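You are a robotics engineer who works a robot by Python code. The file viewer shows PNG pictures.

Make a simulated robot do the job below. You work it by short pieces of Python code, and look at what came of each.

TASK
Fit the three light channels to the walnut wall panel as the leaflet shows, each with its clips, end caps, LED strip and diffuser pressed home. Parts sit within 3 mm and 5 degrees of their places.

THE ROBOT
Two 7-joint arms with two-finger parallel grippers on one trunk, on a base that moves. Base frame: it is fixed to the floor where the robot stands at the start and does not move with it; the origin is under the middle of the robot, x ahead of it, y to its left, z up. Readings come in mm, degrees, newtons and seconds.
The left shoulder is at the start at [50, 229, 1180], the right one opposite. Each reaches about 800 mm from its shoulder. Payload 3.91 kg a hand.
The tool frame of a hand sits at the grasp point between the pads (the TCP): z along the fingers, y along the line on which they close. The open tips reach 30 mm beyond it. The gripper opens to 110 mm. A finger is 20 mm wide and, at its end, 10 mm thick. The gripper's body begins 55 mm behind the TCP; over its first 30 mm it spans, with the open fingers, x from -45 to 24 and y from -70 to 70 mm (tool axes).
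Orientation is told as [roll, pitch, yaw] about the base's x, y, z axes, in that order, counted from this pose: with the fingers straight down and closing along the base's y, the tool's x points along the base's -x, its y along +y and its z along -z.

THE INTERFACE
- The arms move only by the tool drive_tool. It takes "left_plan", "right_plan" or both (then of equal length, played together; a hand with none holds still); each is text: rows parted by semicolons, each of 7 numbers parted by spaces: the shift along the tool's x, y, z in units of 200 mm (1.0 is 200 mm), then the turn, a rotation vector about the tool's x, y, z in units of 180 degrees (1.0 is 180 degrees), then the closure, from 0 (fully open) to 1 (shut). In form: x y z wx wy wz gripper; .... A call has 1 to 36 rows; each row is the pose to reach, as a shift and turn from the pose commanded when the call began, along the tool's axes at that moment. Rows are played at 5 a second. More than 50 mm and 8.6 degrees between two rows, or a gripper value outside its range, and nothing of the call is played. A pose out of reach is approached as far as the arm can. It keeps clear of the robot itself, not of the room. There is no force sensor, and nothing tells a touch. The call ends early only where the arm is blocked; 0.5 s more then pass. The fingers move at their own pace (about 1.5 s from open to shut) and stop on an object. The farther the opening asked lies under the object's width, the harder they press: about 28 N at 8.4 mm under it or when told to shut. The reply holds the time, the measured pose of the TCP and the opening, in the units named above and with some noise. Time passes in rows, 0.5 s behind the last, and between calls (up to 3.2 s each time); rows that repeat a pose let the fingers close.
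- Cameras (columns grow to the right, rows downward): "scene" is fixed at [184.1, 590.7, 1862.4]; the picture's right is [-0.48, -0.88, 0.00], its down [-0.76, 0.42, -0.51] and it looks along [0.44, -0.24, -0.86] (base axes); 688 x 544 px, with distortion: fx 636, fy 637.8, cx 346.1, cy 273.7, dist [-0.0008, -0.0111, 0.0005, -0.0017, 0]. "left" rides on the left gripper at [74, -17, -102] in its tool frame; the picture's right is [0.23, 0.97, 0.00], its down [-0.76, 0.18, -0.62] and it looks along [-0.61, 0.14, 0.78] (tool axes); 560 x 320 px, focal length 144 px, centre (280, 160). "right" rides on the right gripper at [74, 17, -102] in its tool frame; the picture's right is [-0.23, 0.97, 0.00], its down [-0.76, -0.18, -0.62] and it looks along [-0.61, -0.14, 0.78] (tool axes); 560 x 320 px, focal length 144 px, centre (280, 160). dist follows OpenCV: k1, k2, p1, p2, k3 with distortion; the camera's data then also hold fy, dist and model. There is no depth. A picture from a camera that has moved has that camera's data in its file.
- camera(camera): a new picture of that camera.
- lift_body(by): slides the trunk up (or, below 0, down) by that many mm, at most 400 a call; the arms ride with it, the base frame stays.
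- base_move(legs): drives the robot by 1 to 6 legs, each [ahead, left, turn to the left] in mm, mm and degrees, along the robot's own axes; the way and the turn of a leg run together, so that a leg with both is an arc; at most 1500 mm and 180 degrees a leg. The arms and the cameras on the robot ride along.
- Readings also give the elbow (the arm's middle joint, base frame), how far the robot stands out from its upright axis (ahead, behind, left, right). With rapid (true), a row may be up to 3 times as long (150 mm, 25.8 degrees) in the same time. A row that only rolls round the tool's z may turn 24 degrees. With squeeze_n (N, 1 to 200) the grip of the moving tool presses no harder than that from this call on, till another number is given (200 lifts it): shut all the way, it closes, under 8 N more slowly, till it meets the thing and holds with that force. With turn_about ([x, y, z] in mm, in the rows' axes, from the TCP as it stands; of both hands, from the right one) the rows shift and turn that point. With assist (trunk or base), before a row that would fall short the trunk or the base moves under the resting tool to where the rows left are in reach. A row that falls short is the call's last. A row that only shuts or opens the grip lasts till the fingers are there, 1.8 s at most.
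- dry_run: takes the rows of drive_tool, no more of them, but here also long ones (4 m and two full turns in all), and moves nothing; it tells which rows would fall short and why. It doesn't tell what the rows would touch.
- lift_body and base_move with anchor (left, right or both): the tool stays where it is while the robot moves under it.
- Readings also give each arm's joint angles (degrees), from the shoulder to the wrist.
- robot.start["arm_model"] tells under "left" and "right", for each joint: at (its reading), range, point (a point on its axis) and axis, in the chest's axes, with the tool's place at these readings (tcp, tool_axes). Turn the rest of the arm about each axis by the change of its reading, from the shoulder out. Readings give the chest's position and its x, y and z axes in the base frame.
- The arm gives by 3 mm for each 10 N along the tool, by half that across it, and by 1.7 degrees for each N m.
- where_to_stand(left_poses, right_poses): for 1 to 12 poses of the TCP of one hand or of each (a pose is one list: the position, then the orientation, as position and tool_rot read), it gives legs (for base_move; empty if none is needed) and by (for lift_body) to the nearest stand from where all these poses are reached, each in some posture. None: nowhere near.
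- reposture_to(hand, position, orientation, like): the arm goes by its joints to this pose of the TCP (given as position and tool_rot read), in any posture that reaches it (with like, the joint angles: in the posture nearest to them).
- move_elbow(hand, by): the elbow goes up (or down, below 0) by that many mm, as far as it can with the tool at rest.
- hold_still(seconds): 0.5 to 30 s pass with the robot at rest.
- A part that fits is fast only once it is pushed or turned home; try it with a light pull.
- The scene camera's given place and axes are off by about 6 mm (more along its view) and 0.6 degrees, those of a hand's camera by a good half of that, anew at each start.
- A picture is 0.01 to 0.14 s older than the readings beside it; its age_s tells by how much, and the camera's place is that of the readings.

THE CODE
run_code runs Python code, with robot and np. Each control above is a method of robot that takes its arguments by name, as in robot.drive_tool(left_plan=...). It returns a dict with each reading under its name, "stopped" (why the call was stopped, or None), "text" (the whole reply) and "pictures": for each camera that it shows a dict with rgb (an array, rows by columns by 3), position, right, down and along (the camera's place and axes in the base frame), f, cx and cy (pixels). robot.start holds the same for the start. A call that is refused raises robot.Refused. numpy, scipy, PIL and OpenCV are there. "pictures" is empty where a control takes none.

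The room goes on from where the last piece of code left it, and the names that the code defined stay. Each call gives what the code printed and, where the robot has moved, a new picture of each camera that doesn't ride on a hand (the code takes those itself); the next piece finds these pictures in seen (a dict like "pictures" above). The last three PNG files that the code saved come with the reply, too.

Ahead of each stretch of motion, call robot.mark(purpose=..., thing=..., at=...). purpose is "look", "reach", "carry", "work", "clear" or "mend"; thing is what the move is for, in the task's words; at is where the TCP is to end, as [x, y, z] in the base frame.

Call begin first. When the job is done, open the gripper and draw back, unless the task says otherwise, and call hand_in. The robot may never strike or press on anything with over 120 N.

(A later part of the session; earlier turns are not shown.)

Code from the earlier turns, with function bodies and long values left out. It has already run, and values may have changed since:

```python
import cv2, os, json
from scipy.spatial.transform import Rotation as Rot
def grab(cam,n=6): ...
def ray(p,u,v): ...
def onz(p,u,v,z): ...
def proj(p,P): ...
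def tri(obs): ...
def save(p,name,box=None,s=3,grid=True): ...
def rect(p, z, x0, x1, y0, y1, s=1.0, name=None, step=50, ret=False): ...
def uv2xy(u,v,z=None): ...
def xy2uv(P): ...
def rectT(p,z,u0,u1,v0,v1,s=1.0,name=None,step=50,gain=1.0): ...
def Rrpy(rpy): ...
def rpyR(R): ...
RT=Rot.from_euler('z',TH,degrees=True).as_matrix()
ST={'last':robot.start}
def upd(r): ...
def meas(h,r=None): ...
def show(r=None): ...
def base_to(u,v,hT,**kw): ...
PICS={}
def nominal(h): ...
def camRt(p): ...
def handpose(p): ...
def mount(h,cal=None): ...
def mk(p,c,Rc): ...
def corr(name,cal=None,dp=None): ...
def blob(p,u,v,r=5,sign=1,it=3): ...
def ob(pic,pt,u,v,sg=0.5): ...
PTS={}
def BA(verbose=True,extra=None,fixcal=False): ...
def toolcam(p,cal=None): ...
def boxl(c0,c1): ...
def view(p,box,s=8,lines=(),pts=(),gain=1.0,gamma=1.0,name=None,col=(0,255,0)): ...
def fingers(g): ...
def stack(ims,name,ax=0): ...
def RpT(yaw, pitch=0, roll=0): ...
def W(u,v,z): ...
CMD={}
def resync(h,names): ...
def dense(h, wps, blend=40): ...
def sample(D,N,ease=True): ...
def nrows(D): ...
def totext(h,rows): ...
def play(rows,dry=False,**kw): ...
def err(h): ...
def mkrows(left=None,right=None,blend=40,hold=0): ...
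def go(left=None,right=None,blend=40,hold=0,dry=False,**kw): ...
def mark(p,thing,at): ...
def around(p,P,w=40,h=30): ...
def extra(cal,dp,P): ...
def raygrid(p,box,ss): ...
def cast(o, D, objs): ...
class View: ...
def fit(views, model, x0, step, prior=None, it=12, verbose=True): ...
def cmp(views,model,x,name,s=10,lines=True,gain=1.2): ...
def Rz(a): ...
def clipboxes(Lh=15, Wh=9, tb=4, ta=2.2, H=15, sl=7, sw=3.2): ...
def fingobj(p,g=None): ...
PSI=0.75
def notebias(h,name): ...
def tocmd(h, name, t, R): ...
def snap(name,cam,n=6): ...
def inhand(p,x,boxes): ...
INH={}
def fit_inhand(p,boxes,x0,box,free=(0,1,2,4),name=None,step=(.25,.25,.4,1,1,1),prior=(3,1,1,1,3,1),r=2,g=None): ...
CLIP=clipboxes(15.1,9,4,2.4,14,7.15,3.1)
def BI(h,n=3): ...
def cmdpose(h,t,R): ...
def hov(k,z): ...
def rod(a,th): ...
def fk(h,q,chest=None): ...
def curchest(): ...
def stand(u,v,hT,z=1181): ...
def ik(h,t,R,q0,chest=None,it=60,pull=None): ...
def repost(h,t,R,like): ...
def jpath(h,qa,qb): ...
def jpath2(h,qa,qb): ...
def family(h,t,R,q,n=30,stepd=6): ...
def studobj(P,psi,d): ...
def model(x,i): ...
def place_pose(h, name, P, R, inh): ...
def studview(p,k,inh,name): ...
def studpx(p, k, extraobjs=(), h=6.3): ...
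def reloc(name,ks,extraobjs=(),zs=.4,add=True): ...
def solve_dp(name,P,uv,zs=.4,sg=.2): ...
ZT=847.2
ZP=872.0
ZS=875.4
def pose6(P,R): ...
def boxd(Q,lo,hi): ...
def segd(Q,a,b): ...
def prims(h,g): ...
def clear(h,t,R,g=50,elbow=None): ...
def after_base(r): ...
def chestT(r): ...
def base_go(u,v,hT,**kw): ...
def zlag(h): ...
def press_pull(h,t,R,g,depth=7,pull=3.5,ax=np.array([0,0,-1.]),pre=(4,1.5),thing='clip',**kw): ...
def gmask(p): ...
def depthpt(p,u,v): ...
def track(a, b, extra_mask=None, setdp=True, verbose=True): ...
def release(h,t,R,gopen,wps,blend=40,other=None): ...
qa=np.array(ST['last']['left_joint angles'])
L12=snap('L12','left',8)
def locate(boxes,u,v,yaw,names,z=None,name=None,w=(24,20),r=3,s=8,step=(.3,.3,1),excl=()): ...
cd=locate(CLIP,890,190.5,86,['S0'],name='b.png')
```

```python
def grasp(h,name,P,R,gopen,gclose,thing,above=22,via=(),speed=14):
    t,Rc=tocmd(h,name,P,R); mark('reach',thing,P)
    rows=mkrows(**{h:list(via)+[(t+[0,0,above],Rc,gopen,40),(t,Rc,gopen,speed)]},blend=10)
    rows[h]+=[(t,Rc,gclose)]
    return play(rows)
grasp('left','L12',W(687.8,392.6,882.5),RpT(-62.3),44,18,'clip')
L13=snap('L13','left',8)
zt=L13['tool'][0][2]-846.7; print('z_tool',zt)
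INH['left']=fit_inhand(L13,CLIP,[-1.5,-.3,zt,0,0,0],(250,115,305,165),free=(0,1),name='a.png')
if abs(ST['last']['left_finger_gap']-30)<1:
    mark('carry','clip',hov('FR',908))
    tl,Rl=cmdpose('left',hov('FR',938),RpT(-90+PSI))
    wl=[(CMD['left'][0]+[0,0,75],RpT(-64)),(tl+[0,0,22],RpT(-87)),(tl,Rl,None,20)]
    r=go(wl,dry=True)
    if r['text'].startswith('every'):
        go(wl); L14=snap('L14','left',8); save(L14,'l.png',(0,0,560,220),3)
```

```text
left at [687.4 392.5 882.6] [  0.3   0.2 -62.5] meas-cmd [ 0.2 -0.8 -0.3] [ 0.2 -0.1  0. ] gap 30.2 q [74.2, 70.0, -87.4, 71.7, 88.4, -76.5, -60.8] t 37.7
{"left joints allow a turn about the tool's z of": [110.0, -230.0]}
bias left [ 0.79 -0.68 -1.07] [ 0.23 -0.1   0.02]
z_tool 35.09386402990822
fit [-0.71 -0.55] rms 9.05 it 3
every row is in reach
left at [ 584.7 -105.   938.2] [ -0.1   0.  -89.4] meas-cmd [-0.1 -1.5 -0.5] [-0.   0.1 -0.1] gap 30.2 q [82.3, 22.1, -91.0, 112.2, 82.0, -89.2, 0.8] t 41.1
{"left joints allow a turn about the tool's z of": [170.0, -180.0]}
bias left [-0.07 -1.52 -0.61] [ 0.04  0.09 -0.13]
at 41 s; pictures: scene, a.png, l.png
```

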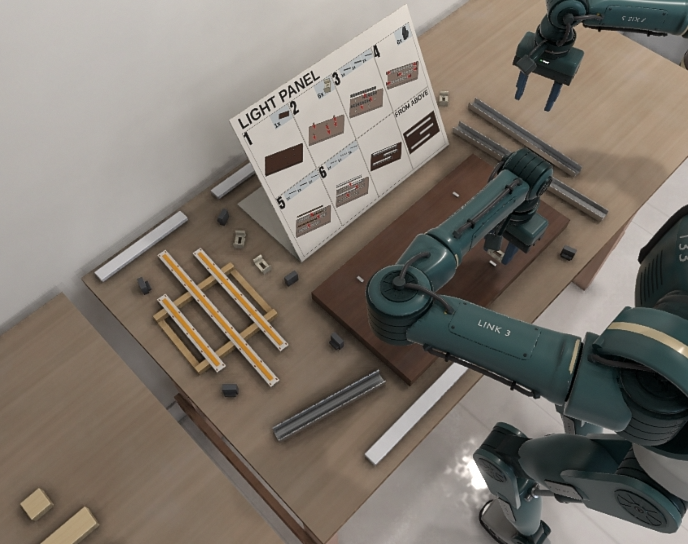

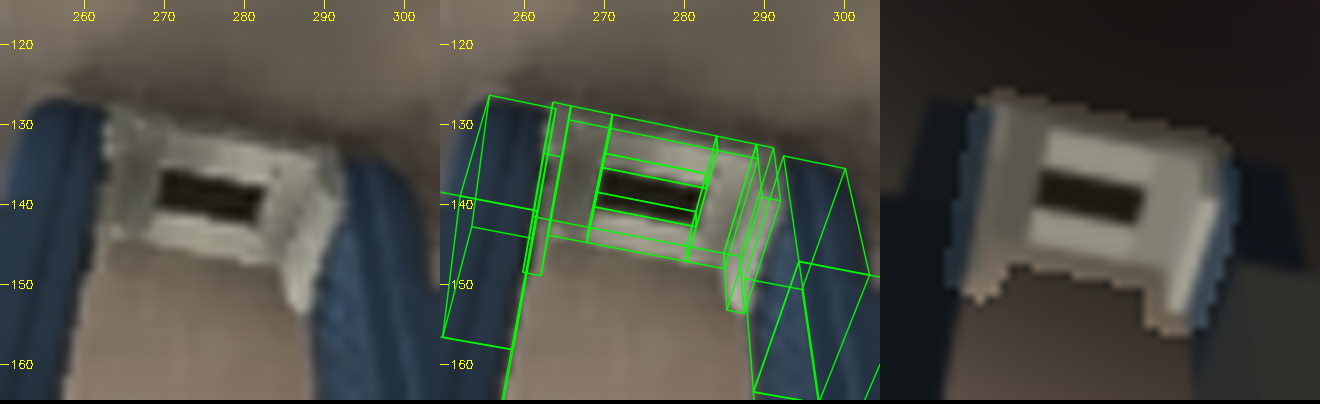

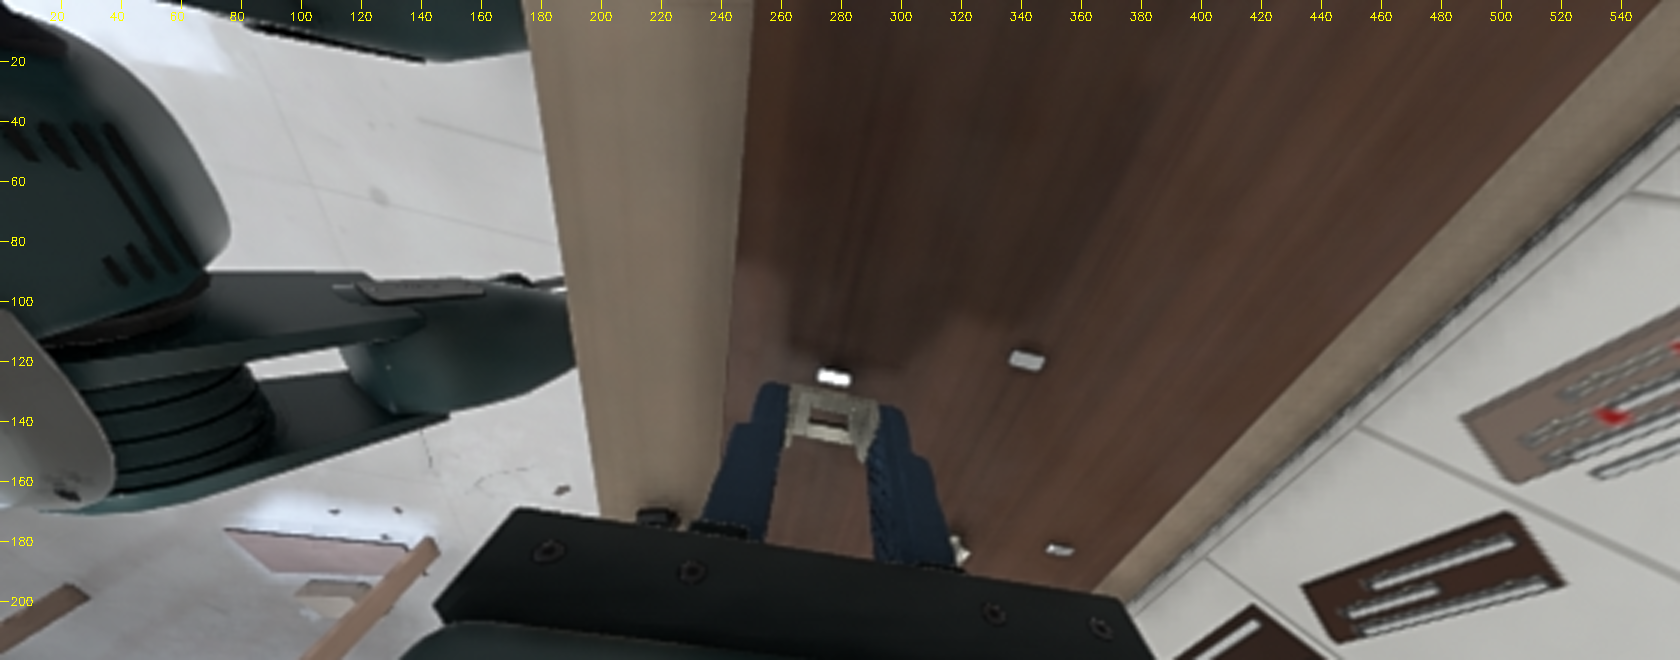

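```python
CNT=[100]
def sn(h,n=8):
    CNT[0]+=1; nm=h[0].upper()+str(CNT[0]); snap(nm,h,n); return nm
def press_check(h,pre,t,R,g,depth=8,pull=2.2,ax=np.array([0,0,-1.]),lead=(3,),thing='clip',**kw):
    # pre: picture taken in free air just before; t: commanded seat pose
    mark('work',thing,t)
    play({h:[(t-ax*a,R,g) for a in lead]+[(t+ax*a,R,g) for a in (0,depth*.5,depth)]},**kw)
    a=sn(h); track(pre,a); ta=corr(a)['tool'][0]; seat=PICS[pre]['cmd'][0]+(ta-corr(pre)['tool'][0])
    print(' seat-aim',np.round(xy2uv(seat-t),2),'force ~%.0f N'%((CMD[h][0]-seat)@ax/.3))
    if not pull: return a,seat,None
    play({h:[(seat+ax*1,R,g),(seat-ax*pull,R,g)]}); b=sn(h); d=track(a,b); mv=-float(W(*d)@ax); print(' PULL moved %.2f'%mv)
    return b,seat,mv
def seat_clip(h,k,refs,hp,R):
    p=corr(hp); p=reloc(hp,[k]+refs,[inhand(p,INH[h],CLIP)])
    t,Rc=place_pose(h,hp,np.r_[PTS[k][:2],ZS+2],R,INH[h]); mark('carry','clip',t-[0,0,5])
    go(**{h:[(t,Rc,None,14)]}); a=sn(h); track(hp,a)
    if refs: reloc(a,refs,add=False,zs=1)
    o=inhand(corr(a),INH[h],CLIP); print('clip-stud',np.round(xy2uv(o[0]-PTS[k]),2))
    t,Rc=place_pose(h,a,np.r_[PTS[k][:2],ZP],R,INH[h])
    b,seat,mv=press_check(h,a,t,Rc,18)
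    studview(corr(b),k,INH[h],'c.png'); return seat,Rc,mv
INH['left']=fit_inhand(L13,CLIP,[-1,-.3,35.2,0,0,0],(250,115,305,165),free=(0,1))
seat,Rc,mv=seat_clip('left','FR',['ML','BR'],'L14',RpT(-90+PSI))
```

```text
fit [-0.76 -0.52] rms 9.04 it 2
FR seen-pred [-0.25  0.01]
ML seen-pred [-0.24  0.07]
BR seen-pred [-2.29  0.54]
tool [ 585.11 -104.9   938.57] tool-cmd [ 0.25 -1.39 -0.15] res [-0.12 -0.07 -0.31  0.01  0.57  0.23]
left at [ 586.2 -102.7  912.8] [ -0.1   0.  -89.4] meas-cmd [ 0.4 -0.7  0. ] [-0.   0.1 -0.2] gap 30.2 q [79.7, 22.5, -93.1, 111.4, 78.6, -87.0, -0.1] t 41.9
{"left joints allow a turn about the tool's z of": [170.0, -180.0]}
bias left [ 0.43 -1.31 -0.34] [ 0.04  0.12 -0.22]
 track L14 -> L101 n 66 med 0.21 moved [  1.52   3.21 -26.6 ] rot [-0.03 -0.02 -0.1 ] tool [ 586.63 -101.7   911.97] tool-cmd [ 0.82  0.32 -0.79]
ML seen-pred [0.22 0.39]
BR seen-pred [0.7  2.13]
tool [ 585.6  -101.98  913.08] tool-cmd [-0.22  0.04  0.33] res [ 0.33 -0.23 -0.5   0.31]
clip-stud [-0.51  1.46  2.32]
left at [ 586.2 -104.7  908. ] [  0.3  -0.1 -89. ] meas-cmd [-0.  -1.2  9.1] [-0.1 -0.2 -0.1] gap 30.2 q [79.0, 22.3, -93.5, 111.0, 77.5, -86.6, 0.4] t 43.0
{"left joints allow a turn about the tool's z of": [170.0, -180.0]}
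bias left [ 0.62 -1.22  8.79] [ 0.01 -0.2  -0.06]
 track L101 -> L102 n 65 med 0.06 moved [-0.56 -1.63 -5.13] rot [-0.09 -0.42  0.44] tool [ 585.03 -103.61  907.95] tool-cmd [-1.24 -0.15  9.07]
 seat-aim [-1.03 -0.2   0.75] force ~29 N
left at [ 586.2 -104.7  908.1] [  0.3  -0.2 -89. ] meas-cmd [ 1.  -1.  -1.7] [-0.2 -0.2 -0.1] gap 30.2 q [79.1, 22.4, -93.3, 111.5, 77.5, -86.7, 0.6] t 43.6
{"left joints allow a turn about the tool's z of": [170.0, -180.0]}
bias left [ 1.69 -1.02 -2.1 ] [-0.08 -0.18 -0.08]
 track L102 -> L103 n 69 med 0.03 moved [ 0.02 -0.06  0.05] rot [-0.06  0.04 -0.05] tool [ 585.06 -103.66  908.  ] tool-cmd [-0.19 -0.02 -1.82]
 PULL moved 0.05
at 44 s; pictures: scene, c.png
```

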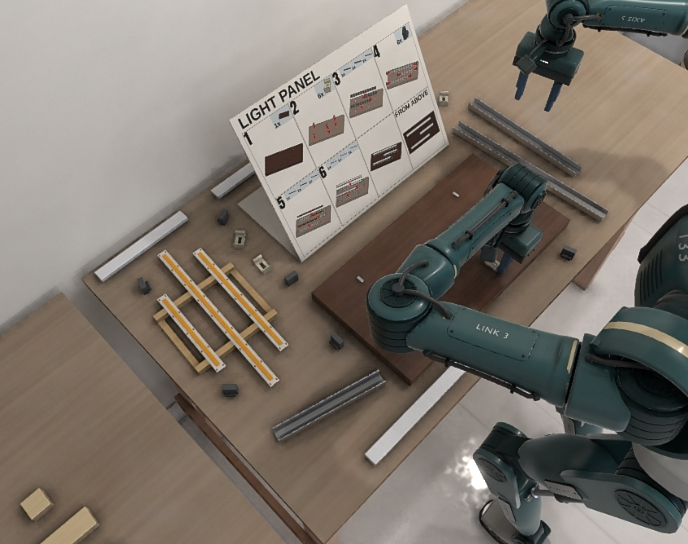

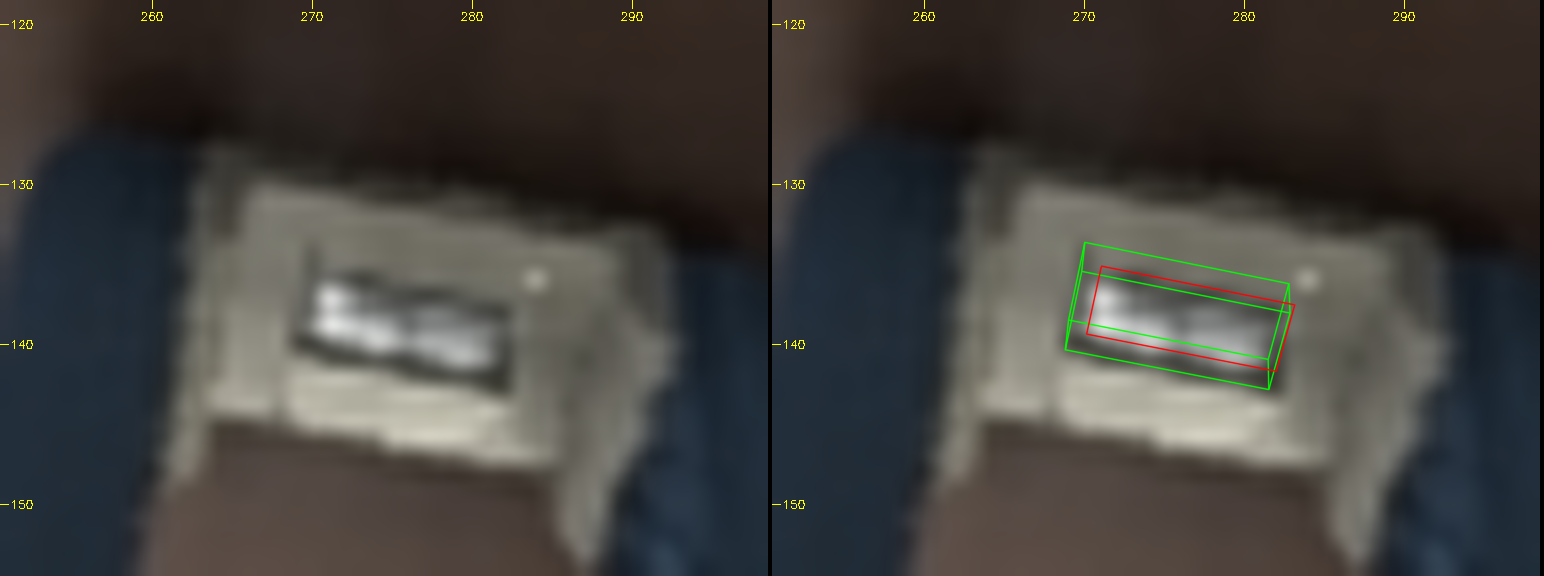

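```python
def RL(yaw,lean=0,side=0):
    # lean>0: wrist goes toward the camera side (+x of the tool); side>0: wrist goes toward tool +y
    return RpT(yaw)@Rot.from_euler('yx',[-lean,side],degrees=True).as_matrix()
def tipto(P,R,dz=30): return np.asarray(P)-R@np.array([0,0,dz])
R=RL(-90,20); print(xy2uv(R@[0,0,-100]), xy2uv(RL(-90,0,20)@[0,0,-100]),xy2uv(RL(-90)@[0,100,0]))
QL=np.array([80,40,-88,80,88,-85,-30.]); QR=np.array([80,30,-90,70,-95,82,-30.])
def test(h,t,R,g,ch,q0=None):
    q,e,P=ik(h,t,R,(QL if h=='left' else QR) if q0 is None else q0,ch,it=80); return np.round(q).astype(int).tolist(),round(e),clear(h,t,R,g,P[3])
for st in((330,-20,0),(320,-20,-15),(300,0,-30)):
    ch=stand(*st,1150); print(st)
    for nm,u,v,ya,le in(('d',891.8,189.6,-95,0),('d',891.8,189.6,-95,10),('e',964.5,184,-138,15),('e',964.5,184,-138,25),('e',964.5,184,-120,15),('e',964.5,184,-120,22)):
        R=RL(ya,le); t=tipto(W(u,v,ZT+5),R); print('  ',nm,ya,le,*test('left',t,R,46,ch))
    R=RL(-139); t=tipto(W(935,-378,ZT+5),R); print('   f',*test('right',t,R,46,ch))
    R=RL(-139,-15); t=tipto(W(935,-378,ZT+5),R); print('   f',*test('right',t,R,46,ch))
R=RL(-125,18); e1=pose6(tipto(W(964.5,184,ZT+5),R),R)
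print(robot.where_to_stand(left_poses=[e1,pose6(hov('ML',905),RL(-89,18))],right_poses=[pose6(W(935,-378,882),RL(-139))])['text'])
print(robot.where_to_stand(left_poses=[e1,pose6(hov('ML',905),RL(-89,18))])['text'])
```

```text
[-0.         34.20201433 93.96926208] [34.20201433  0.         93.96926208] [100.   0.   0.]
(330, -20, 0)
   d -95 0 [81, 33, -90, 72, 84, -83, -56] 0 {'leaf': 9, 'wall': 173, 'low': 5}
   d -95 10 [78, 36, -85, 70, 91, -80, -62] 0 {'leaf': 27, 'wall': 172, 'low': 3}
   e -138 15 [82, 11, -85, 19, 96, -93, -130] 25 {'leaf': 43, 'wall': 55, 'low': 2}
   e -138 25 [82, 5, -85, 4, 102, -101, -139] 52 {'leaf': 61, 'wall': 35, 'low': 1}
   e -120 15 [82, 3, -83, 2, 96, -90, -122] 9 {'leaf': 47, 'wall': 76, 'low': 2}
   e -120 22 [81, 5, -81, 2, 100, -94, -124] 24 {'leaf': 64, 'wall': 63, 'low': 1}
   f [81, 36, -88, 47, -93, 83, -30] 0 {'leaf': 33, 'wall': 83, 'low': 5}
   f [77, 48, -83, 61, -89, 70, -29] 0 {'leaf': 48, 'wall': 113, 'low': 2}
(320, -20, -15)
   d -95 0 [79, 58, -89, 87, 85, -82, -50] 0 {'leaf': 9, 'wall': 173, 'low': 5}
   d -95 10 [76, 61, -85, 85, 92, -77, -57] 0 {'leaf': 27, 'wall': 172, 'low': 3}
   e -138 15 [79, 38, -84, 40, 98, -91, -121] 0 {'leaf': 43, 'wall': 55, 'low': 2}
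   e -138 25 [80, 22, -95, 3, 114, -100, -142] 7 {'leaf': 57, 'wall': 35, 'low': 1}
   e -120 15 [78, 43, -83, 48, 99, -86, -101] 0 {'leaf': 47, 'wall': 76, 'low': 2}
   e -120 22 [77, 40, -80, 38, 104, -90, -109] 0 {'leaf': 64, 'wall': 63, 'low': 1}
   f [83, -3, -88, 2, -92, 83, -51] 34 {'leaf': 33, 'wall': 83, 'low': 5}
   f [81, 6, -81, 12, -88, 74, -53] 0 {'leaf': 48, 'wall': 113, 'low': 2}
(300, 0, -30)
   d -95 0 [77, 78, -89, 95, 86, -79, -48] 0 {'leaf': 9, 'wall': 173, 'low': 5}
   d -95 10 [73, 82, -86, 93, 95, -72, -56] 0 {'leaf': 27, 'wall': 172, 'low': 3}
   e -138 15 [76, 62, -83, 56, 101, -88, -116] 0 {'leaf': 43, 'wall': 55, 'low': 2}
   e -138 25 [79, 56, -93, 39, 115, -93, -127] 0 {'leaf': 70, 'wall': 35, 'low': 1}
   e -120 15 [74, 66, -83, 61, 103, -82, -97] 0 {'leaf': 47, 'wall': 76, 'low': 2}
   e -120 22 [72, 64, -81, 54, 109, -85, -104] 0 {'leaf': 64, 'wall': 63, 'low': 1}
   f [82, -17, -89, 2, -94, 84, -52] 123 {'leaf': 33, 'wall': 83, 'low': 5}
   f [80, -13, -82, 2, -88, 75, -59] 102 {'leaf': 48, 'wall': 113, 'low': 2}
legs: None
by: None
legs: [[0.0, 225.0, 0.0], [0.0, 0.0, -60.0]]
by: -100.0
at 44 s; pictures: scene
```

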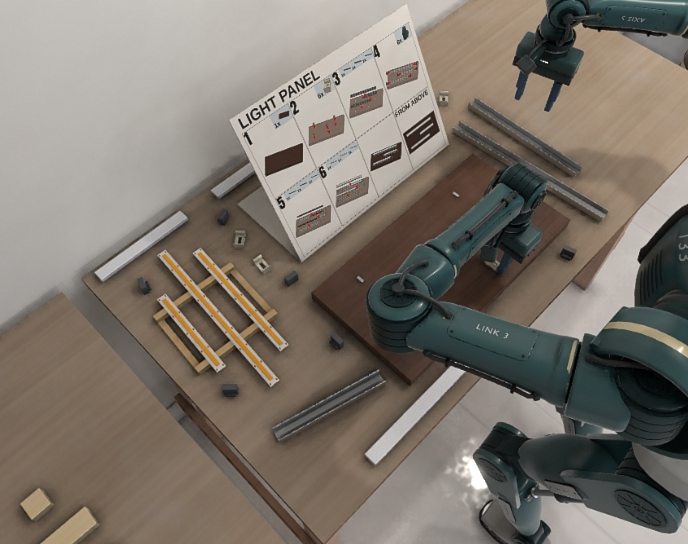

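```python
def robcam(n):
    p=corr(n); s=p['state']; c=np.array(s['chest position']); Rr=Rz(s['robot x, y, heading'][2]); c0=np.r_[c[:2],0]
    return mk(p,Rr.T@(p['position']-c0),Rr.T@np.stack([p['right'],p['down'],p['along']],1))
save(PICS['S5'],'a.png',(520,280,688,544),5); save(PICS['S4'],'b.png',(450,380,688,544),6)
stack([view(corr('L6'),(0,40,220,230),4,gamma=.6),view(corr('L12'),(0,40,130,200),4,gamma=.6)],'c.png',1)
```

```text
at 44 s; pictures: a.png, b.png, c.png
```

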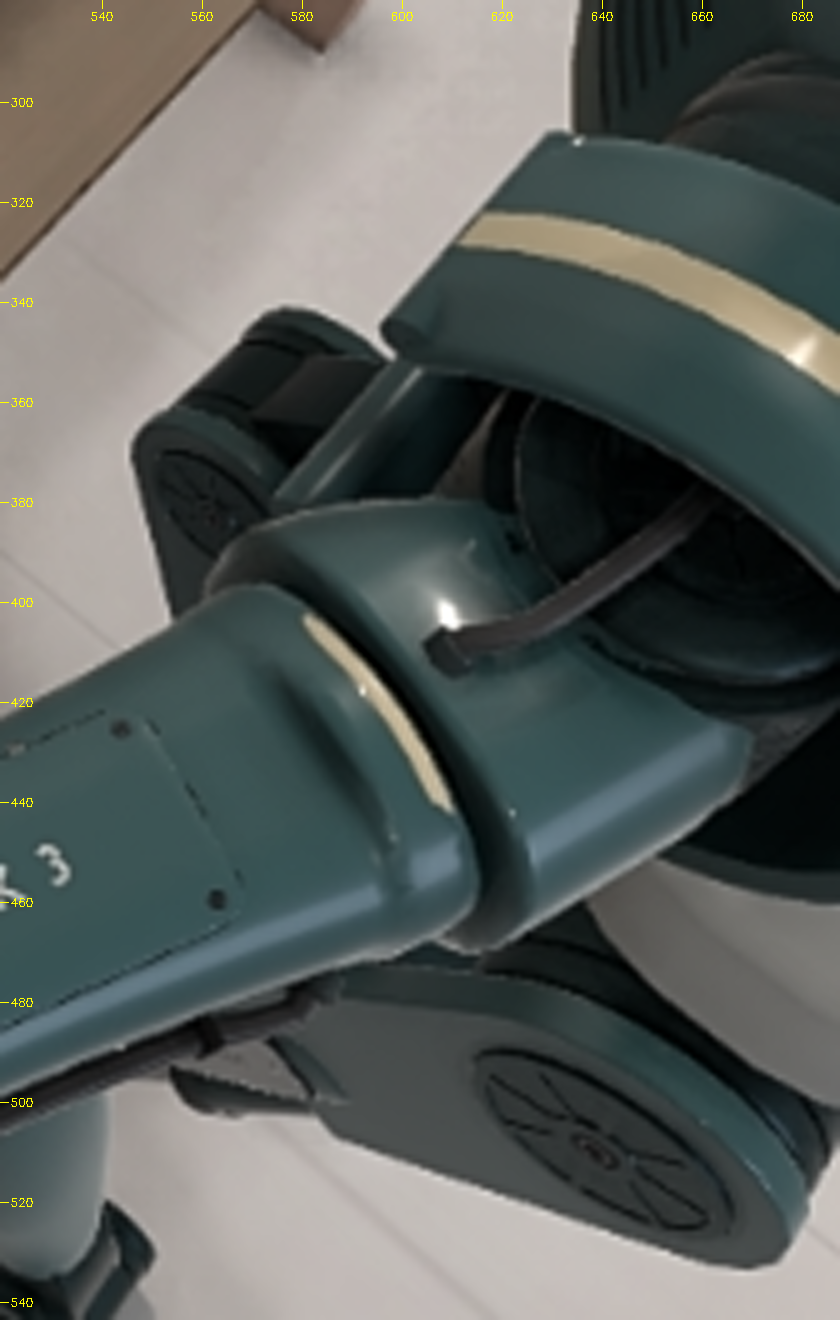

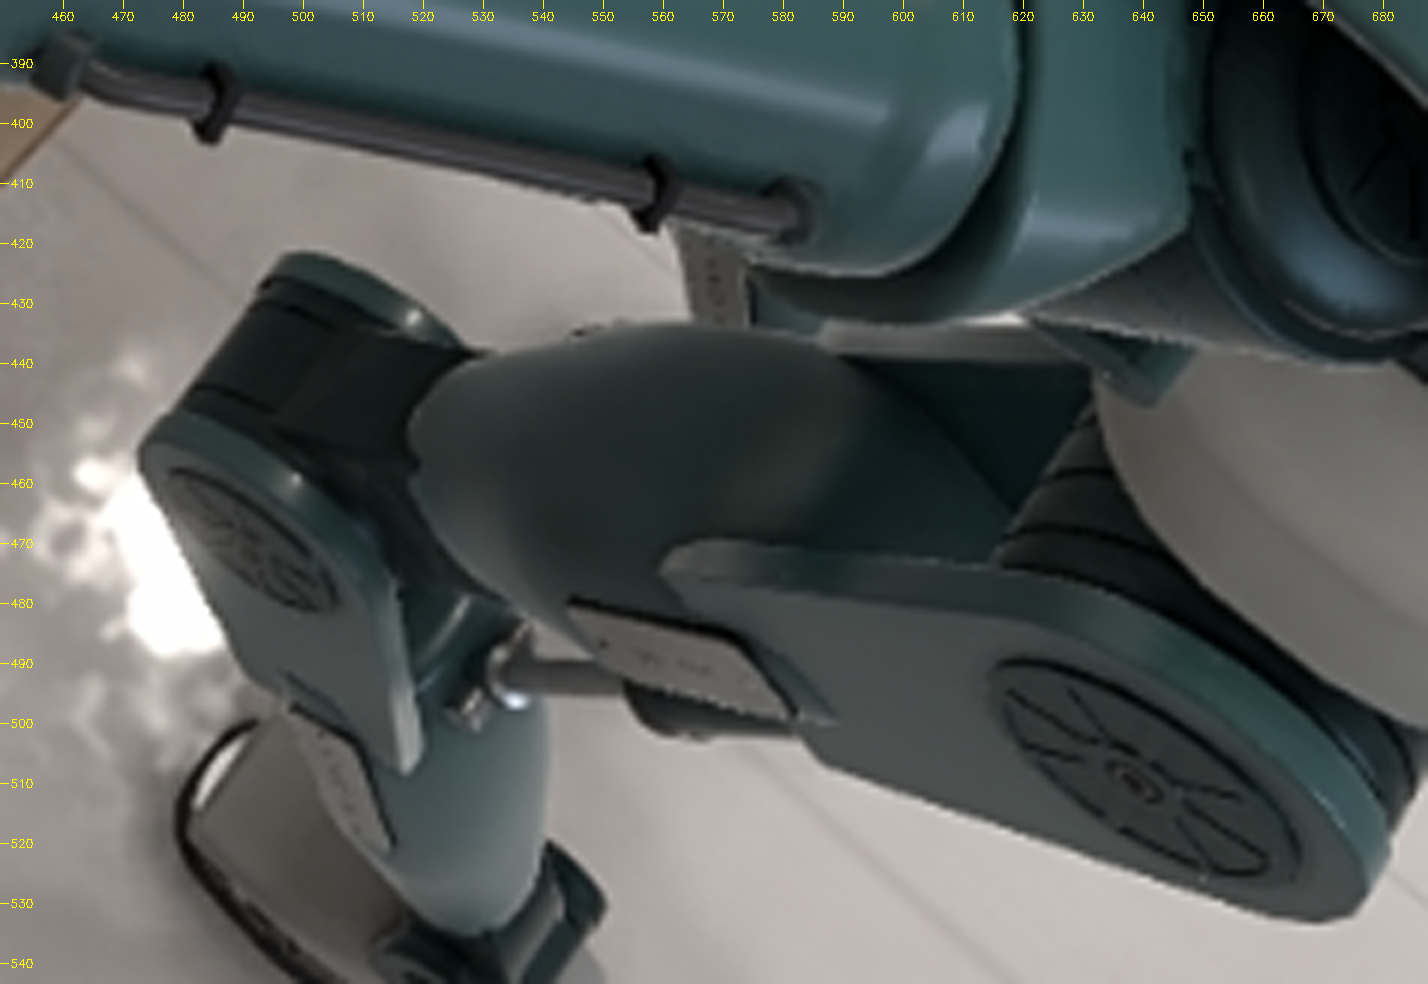

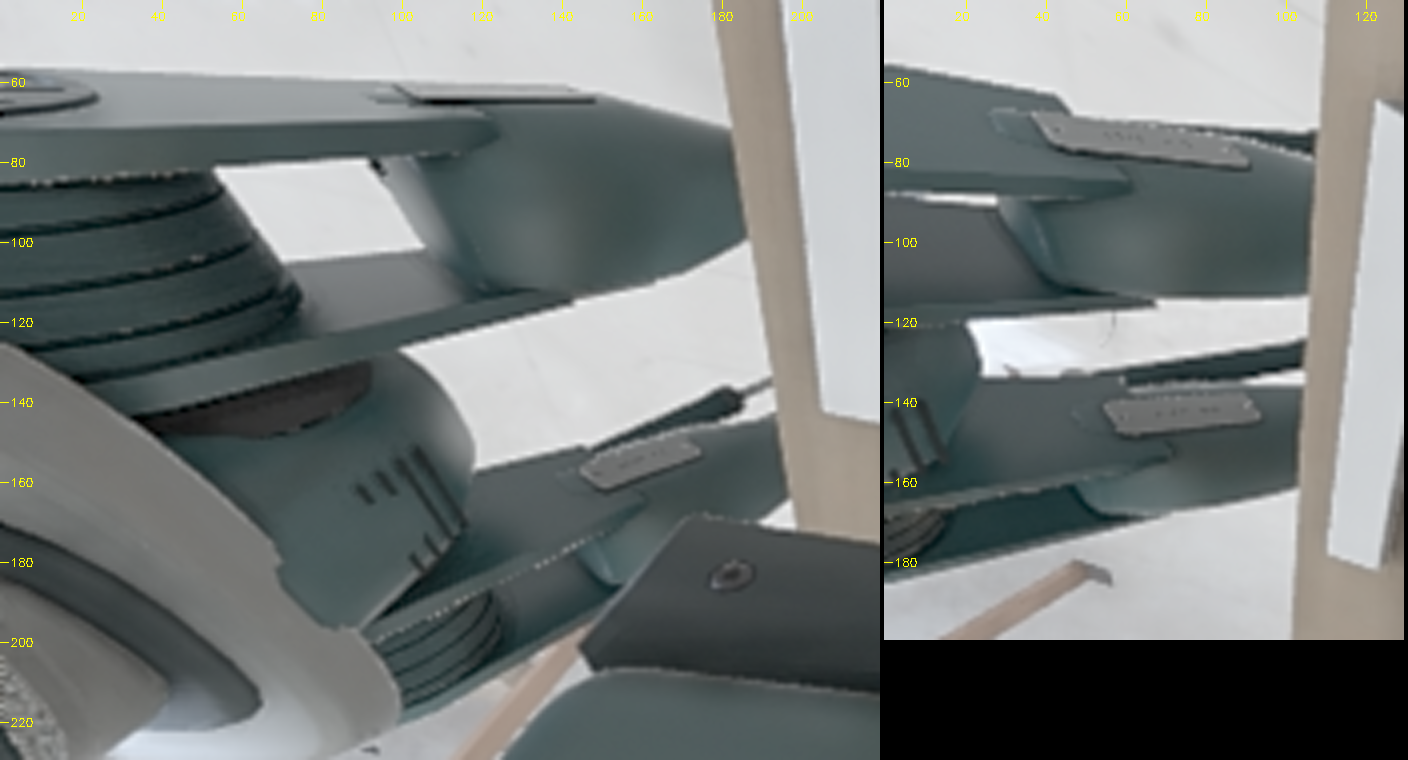

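```python
s4=robcam('S4');l6=robcam('L6');l12=robcam('L12');l14=robcam('L14')
X1=tri([(s4,544.5,479.5),(l6,148,64),(l12,90.5,81)]);X2=tri([(s4,572,485),(l6,102,64.5),(l12,44,77)]);print(X1,X2)
yo=(X1[0][1]+X2[0][1])/2
def ony(p,u,v,y): o,d=ray(p,u,v); return np.round(o+d*(y-o[1])/d[1])
print('hip',ony(s4,638.5,509.5,yo),'hip rim',ony(s4,628,484,yo),ony(s4,675,530,yo),'fork tip',ony(s4,560,475,yo),'knee',ony(s4,491.5,469.5,yo-15),ony(s4,473,455,yo-15))
print('pelvis vent',tri([(l6,104,152),(l14,28,41)]),'belly',tri([(l6,88,196),(l14,20,166)]))
s5=robcam('S5'); print('chest front',ony(s5,596,344,50),ony(s5,630,306,-50))
```

```text
(array([ 50.53978863, 187.41913171, 632.28408954]), [2.7, 1.6, 1.3]) (array([ 13.25894317, 184.33210862, 698.11939834]), [1.7, 3.3, 3.4])
hip [-73. 186. 813.] hip rim [-33. 186. 861.] [-123.  186.  844.] fork tip [ 40. 186. 704.] knee [137. 171. 422.] [188. 171. 409.]
pelvis vent (array([ 12.14634322,  29.38551957, 785.58437399]), [2.8, 2.8]) belly (array([-217.68458017, -266.22160093,  749.11585065]), [25.5, 25.5])
chest front [134.  50. 904.] [133. -50. 906.]
at 44 s; pictures: none, as the robot has not moved
```

```python
mark('clear','clip',W(600,-60,990))
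release('left',seat,Rc,46,[(seat+[0,0,45],Rc),(W(610,0,990),RpT(-88),46)])
mark('reach','clip',W(891.8,189.6,882))
base_go(335,-30,-8)
def checkpath(h,rows):
    q=np.array(ST['last'][h+'_joint angles']); w={}; es=[]
    for t,R,g in rows:
        q,e,P=ik(h,t,R,q,it=25); c=clear(h,t,R,g,P[3]); es.append(e)
        for k in c: w[k]=min(w.get(k,1e9),c[k])
    print(h,'path clearance',w,'ik err',round(max(es),1),'q end',np.round(q)); return w
Rd=RL(-95,10); Pd=tipto(W(891.8,189.6,ZT+5.5),Rd); Rf=RL(-139,-15); Pf=tipto(W(935,-378,ZT+6),Rf)
wl=[(W(760,215,990),RL(-93,6)),(Pd+[0,15,45],Rd,46)]
wr=[(W(860,-410,985),RL(-115,-12)),(Pf+[0,0,45],Rf,46)]
rows=mkrows(wl,wr); checkpath('left',rows['left']);checkpath('right',rows['right']); play(rows,dry=True)
```

```text
left at [610.6  -1.5 990.6] [  0.1   0.  -88.1] meas-cmd [ 0.6 -1.5  0.6] [ 0.  -0.1 -0.1] gap 46.0 q [86.6, 41.1, -85.5, 117.8, 88.8, -93.2, -11.5] t 45.7
{"left joints allow a turn about the tool's z of": [160.0, -180.0]}
leg [103.4 111.7  -8.1]
left uvz [710.9  38.8 990.2] rpyT [  0.    0.1 -94.3] gap 46.0 q [86.6, 41.0, -85.6, 117.6, 88.7, -93.2, -11.5] elb [ 652.  334. 1165.]
right uvz [ 795.7 -365.   999.6] rpyT [ -0.    0.2 -81.4] gap 50.8 q [89.6, 47.5, -87.3, 88.4, -90.2, 92.2, -64.0] elb [ 538. -523. 1175.]
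t 51.4 stopped stopped in leg 1: the robot was blocked (the scanner: something stands in the base's way); the commanded pose is now the measured one base [317.7, 36.4, 9.6] chest [ 312.5  -49.3 1177.7] out [574.0, 295.0, 477.0, 508.0]
left path clearance {'leaf': 38, 'wall': 168, 'low': 49} ik err 0.0 q end [ 80.  48. -85.  71.  94. -81. -68.]
right path clearance {'leaf': 49, 'wall': 113, 'low': 48} ik err 0.0 q end [ 81.  30. -85.  48. -88.  73. -32.]
every row is in reach
at 51 s; pictures: scene
```

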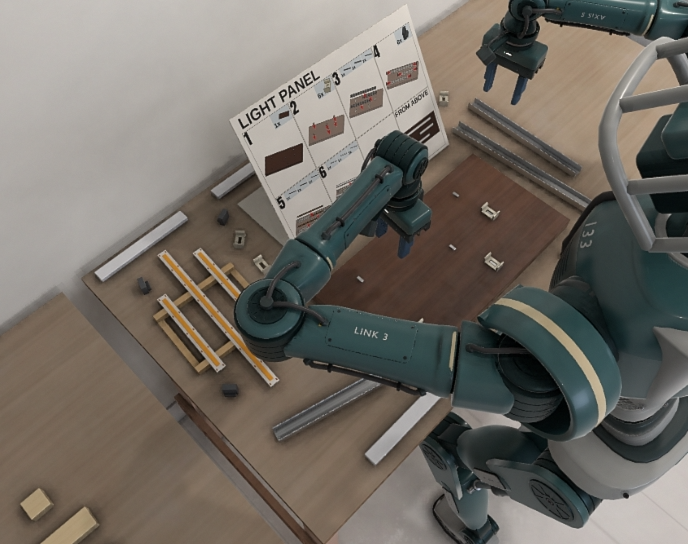

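```python
play(rows)
a=sn('left');b=sn('right')
cd=locate(CLIP,*cd[:2],-95,[a],name='a.png'); cf=locate(CLIP,935,-378,-139,[b],name='b.png')
stack([view(corr(a),(0,0,560,220),2.6),view(corr(b),(0,0,560,220),2.6)],'c.png')
```

```text
left at [896.4 209.2 926.9] [  0.   -9.7 -95.2] meas-cmd [ 0.1  0.  -0.3] [ 0.3 -0.  -0.2] gap 46.0 q [78.6, 48.5, -82.9, 71.1, 92.3, -82.2, -67.3] t 54.3
right at [ 930.5 -384.5  927.2] [   0.2   15.  -138.9] meas-cmd [ 1.3 -1.4  0. ] [-0.1 -0.1  0. ] gap 46.8 q [80.7, 30.6, -83.8, 47.5, -89.1, 72.7, -32.1] t 54.3
{"left joints allow a turn about the tool's z of": [100.0, -240.0], "right joints allow a turn about the tool's z of": [200.0, -140.0]}
bias left [ 0.44 -0.21 -0.45] [ 0.29 -0.02 -0.1 ]
bias right [ 1.29 -0.79 -0.88] [-0.16 -0.15  0.01]
fit [891.08 189.84 -95.71] rms 5.29 it 1
code17:66: RuntimeWarning: Mean of empty slice.
  A=np.stack([a.ravel() for a in A],1); w=s.w.ravel(); m=w>0; y=s.im.reshape(-1,3); Am=A[m]; mu=y[m].mean(0)
numpy/_core/_methods.py:136: RuntimeWarning: invalid value encountered in divide
  ret = um.true_divide(
fit [ 935. -378. -139.] rms 0.00 it 0
code17:89: RuntimeWarning: invalid value encountered in cast
  b=np.clip(cv2.resize(syn.astype(np.float32)*gain,None,fx=s,fy=s,interpolation=cv2.INTER_CUBIC),0,255).astype(np.uint8)
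at 54 s; pictures: scene, a.png, b.png, c.png
```

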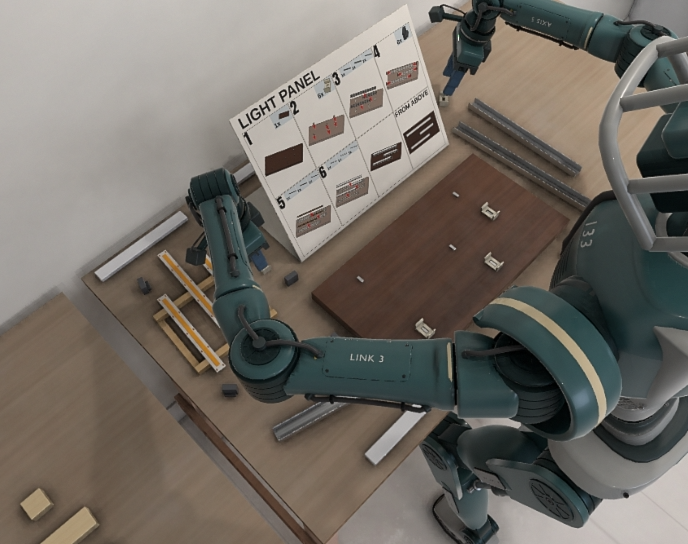

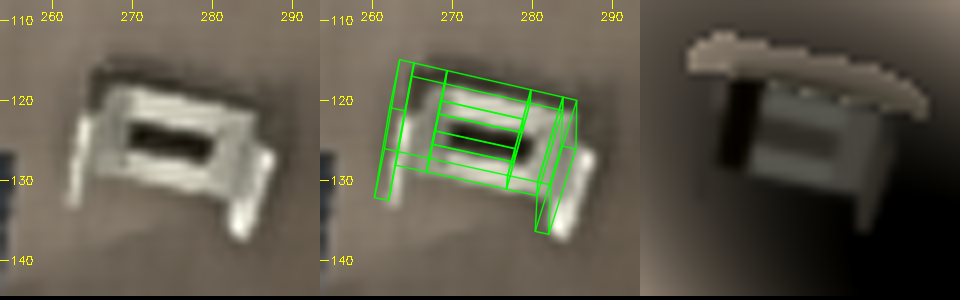

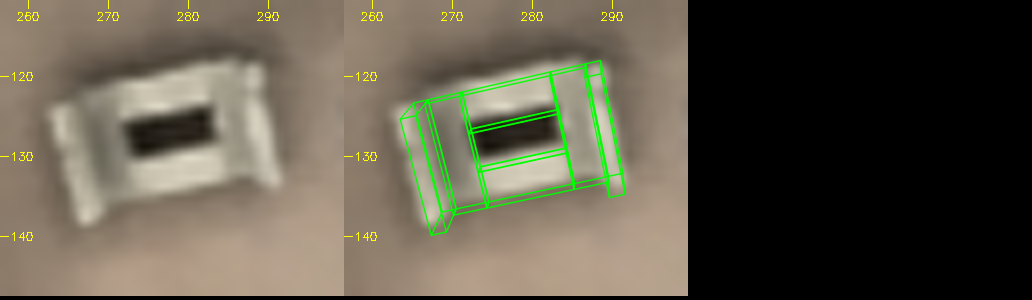

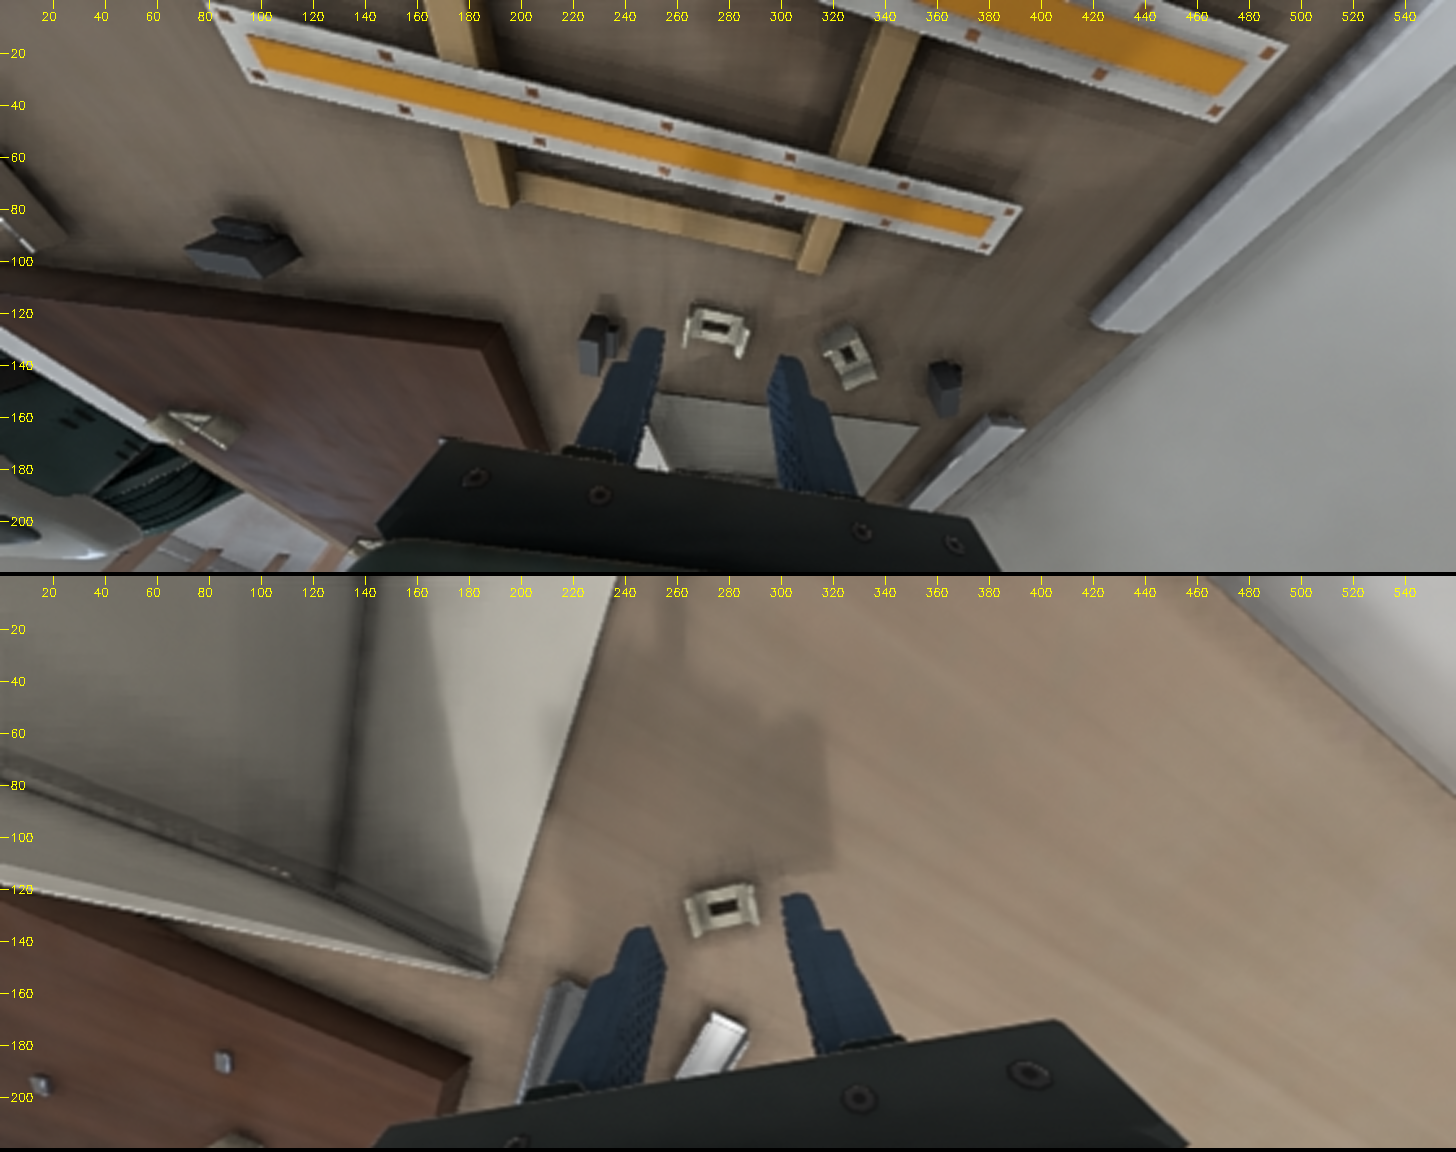

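```python
def fmask(p):
    m=np.zeros(p['rgb'].shape[:2],np.uint8); h=p['cam']
    poly={'left':[(170,168),(373,197),(392,231),(428,300),(428,320),(78,320),(80,290),(135,190),(148,168)],'right':[(152,205),(406,170),(437,178),(458,217),(560,310),(560,320),(70,320),(113,257)]}[h]
    cv2.fillPoly(m,[np.int32(poly)],1); tc=toolcam(p); g=p['state'][h+'_finger_gap']
    for lo,hi,_ in fingobj(dict(p,tool=(0,0)))[2]:
        cs=np.array([[x,y,z] for x in(lo[0],hi[0]) for y in(lo[1],hi[1]) for z in(lo[2],hi[2])]); cv2.fillConvexPoly(m,cv2.convexHull(np.int32(np.round(proj(tc,cs)))),1)
    return cv2.dilate(m,np.ones((5,5),np.uint8))
def locate(boxes,u,v,yaw,names,z=None,name=None,r=3,s=8,step=(.3,.3,1),prior=None):
    z=ZT if z is None else z
    m=lambda x,i:[(W(x[0],x[1],z),RT@Rz(x[2]),boxes)]
    vs=[]
    for n in names:
        p=corr(n); o=m([u,v,yaw],0)[0]; cs=np.array([o[0]+o[1]@np.array([a,b,c]) for lo,hi,_ in boxes for a in(lo[0],hi[0]) for b in(lo[1],hi[1]) for c in(lo[2],hi[2])]); q=proj(p,cs)
        vs.append(View(p,(*(q.min(0)-7),*(q.max(0)+8)),4))
    x=[u,v,yaw]
    for rep in range(2):
        for i,vv in enumerate(vs):
            vv.focus(m(x,i),r)
            if vv.p['cam']!='scene':
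                b=vv.box; vv.w*=1-fmask(vv.p)[b[1]:b[3],b[0]:b[2]]
        x=fit(vs,m,x,step,prior=prior,verbose=rep==1)
    if name: cmp(vs,m,x,name,s)
    return x
cd=locate(CLIP,892.5,189,-95,[a],name='a.png'); cf=locate(CLIP,935,-378,-139,[b],name='b.png'); ce=locate(CLIP,965.5,184,-138,[a],name='c.png')
```

```text
fit [893.47 189.45 -94.35] rms 11.78 it 0
fit [ 936.12 -376.61 -139.29] rms 8.16 it 2
fit [ 966.92  183.75 -137.86] rms 8.31 it 0
at 54 s; pictures: a.png, b.png, c.png
```

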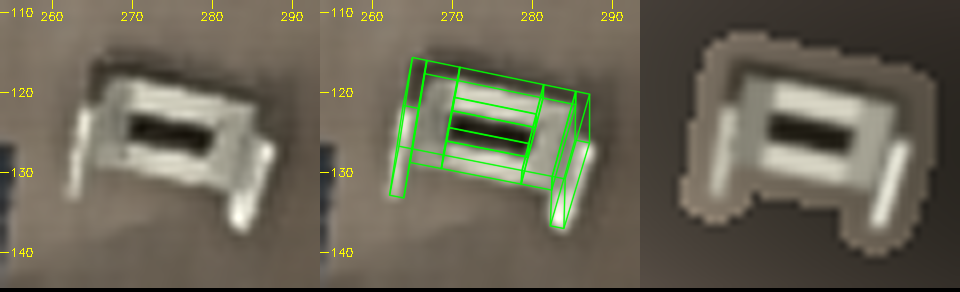

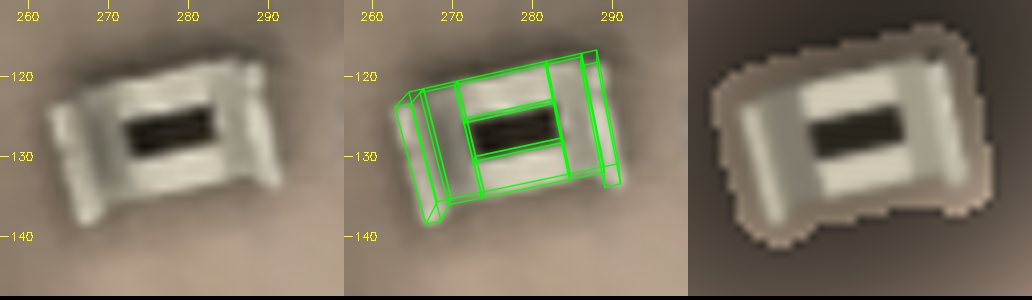

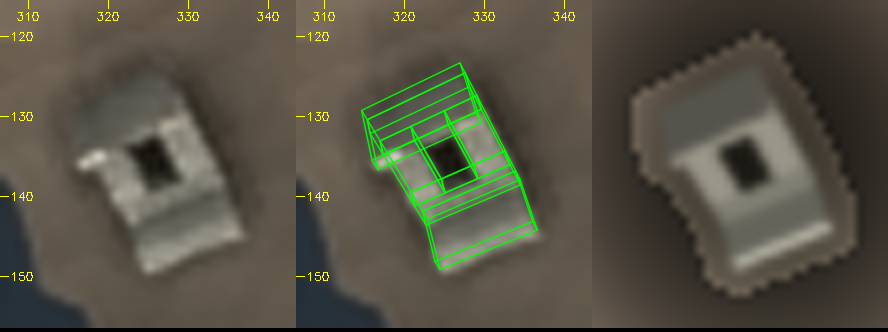

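```python
Rd=RL(cd[2],10); Pd=tipto(W(cd[0],cd[1]-.8,ZT+5.5),Rd); Rf=RL(cf[2],-15); Pf=tipto(W(cf[0]+.8,cf[1]+.7,ZT+6),Rf)
tl,Rl=tocmd('left',a,Pd,Rd); tr,Rr=tocmd('right',b,Pf,Rf)
mark('reach','clip',Pd)
rows=mkrows([(tl+[0,0,20],Rl,44,25),(tl,Rl,44,13)],[(tr+[0,0,20],Rr,44,25),(tr,Rr,44,13)],blend=8)
for h in rows: rows[h]+=[(rows[h][-1][0],rows[h][-1][1],18.)]
play(rows)
HELD={}
def held(p,h=None):
    t,R=p['tool']; ti,Ri,bx=HELD[h or p['cam']]; return (t+R@ti,R@Ri,bx)
def grip_pose(name,boxes,u,v,z=None,yawoff=0,pic=None,r=2,fity=True):
    # part still rests level at height z, its y axis lies along the tool's y (+yawoff)
    p=corr(name); h=p['cam']; t,R=p['tool']; z=ZT-.4 if z is None else z
    y=R[:,1]; yaw=np.degrees(np.arctan2(-y[0],y[1]))+yawoff; Rp=Rz(yaw); fo=fingobj(p)
    P0=W(u,v,z); P0=P0-y*((P0-t)@y); P0[2]=z; X=Rz(yaw-yawoff)
    m=lambda x,i:[(P0+X@[x[0],x[1],0],Rp,boxes),fo]
    vv=View(p,(245,110,310,170),5).focus(m([0,0],0)[:1],r); x=fit([vv],m,[0,0],[.25,.25],prior=[4,1])
    vv.focus(m(x,0)[:1],r); x=fit([vv],m,x,[.25,.25],prior=[4,1],verbose=False)
    if pic: cmp([vv],m,x,pic,8)
    o=m(x,0)[0]; Ri=R.T@Rp
    # pads keep the part square about x and z
    HELD[h]=(R.T@(o[0]-t),Ri,boxes); print(h,'held at',np.round(HELD[h][0],2),'gap',ST['last'][h+'_finger_gap'])
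ga=sn('left');gb=sn('right')
grip_pose(ga,CLIP,*cd[:2],pic='a.png');grip_pose(gb,CLIP,*cf[:2],pic='b.png')
def toolfor(h,P,Rp):
    ti,Ri,_=HELD[h]; R=Rp@Ri.T; return np.asarray(P)-R@ti,R
RP=RT@Rz(-90+PSI)
tl,Rl=cmdpose('left',*toolfor('left',hov('BL',ZS+27),RP)); tr,Rr=cmdpose('right',*toolfor('right',hov('BR',ZS+40),RP))
wl=[(CMD['left'][0]+W(-5,15,70),None),(W(790,150,960),Rl),(tl+[0,0,15],Rl),(tl,Rl,None,20)]
wr=[(CMD['right'][0]+W(-10,-10,70),None),(W(790,-345,965),RL(-110,-15)),(tr+[0,0,12],Rr),(tr,Rr,None,20)]
rows=mkrows(wl,wr); checkpath('left',rows['left']);checkpath('right',rows['right']); play(rows,dry=True)
```

```text
left at [894.  194.8 883.6] [  0.2 -10.2 -94.4] meas-cmd [0.6 0.8 0.9] [ 0.1 -0.2 -0.1] gap 30.0 q [73.8, 46.4, -83.2, 70.2, 90.6, -77.1, -66.1] t 56.0
right at [ 930.5 -380.8  883.9] [  -0.4   15.  -139.6] meas-cmd [ 0.7 -0.7  0.8] [ 0.1  0.1 -0.2] gap 30.0 q [76.8, 27.9, -83.9, 42.8, -89.1, 68.9, -34.2] t 56.0
{"left joints allow a turn about the tool's z of": [100.0, -240.0], "right joints allow a turn about the tool's z of": [200.0, -130.0]}
bias left [ 1.   -0.68  0.17] [ 0.03 -0.25 -0.08]
bias right [1.31 0.03 0.97] [ 0.15  0.08 -0.16]
fit [ 1.05 -0.45] rms 8.59 it 2
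left held at [ 1.44 -0.45 36.38] gap 30.0
fit [ 0.49 -0.44] rms 6.50 it 4
right held at [-4.19 -0.44 37.43] gap 30.0
left path clearance {'leaf': 29, 'wall': 172, 'low': 19} ik err 0.0 q end [ 76.  56. -84. 118.  84. -79. -22.]
right path clearance {'leaf': 49, 'wall': 116, 'low': 27} ik err 0.0 q end [ 80.  38. -86. 105. -90.  78. -31.]
every row is in reach
at 56 s; pictures: scene, a.png, b.png
```

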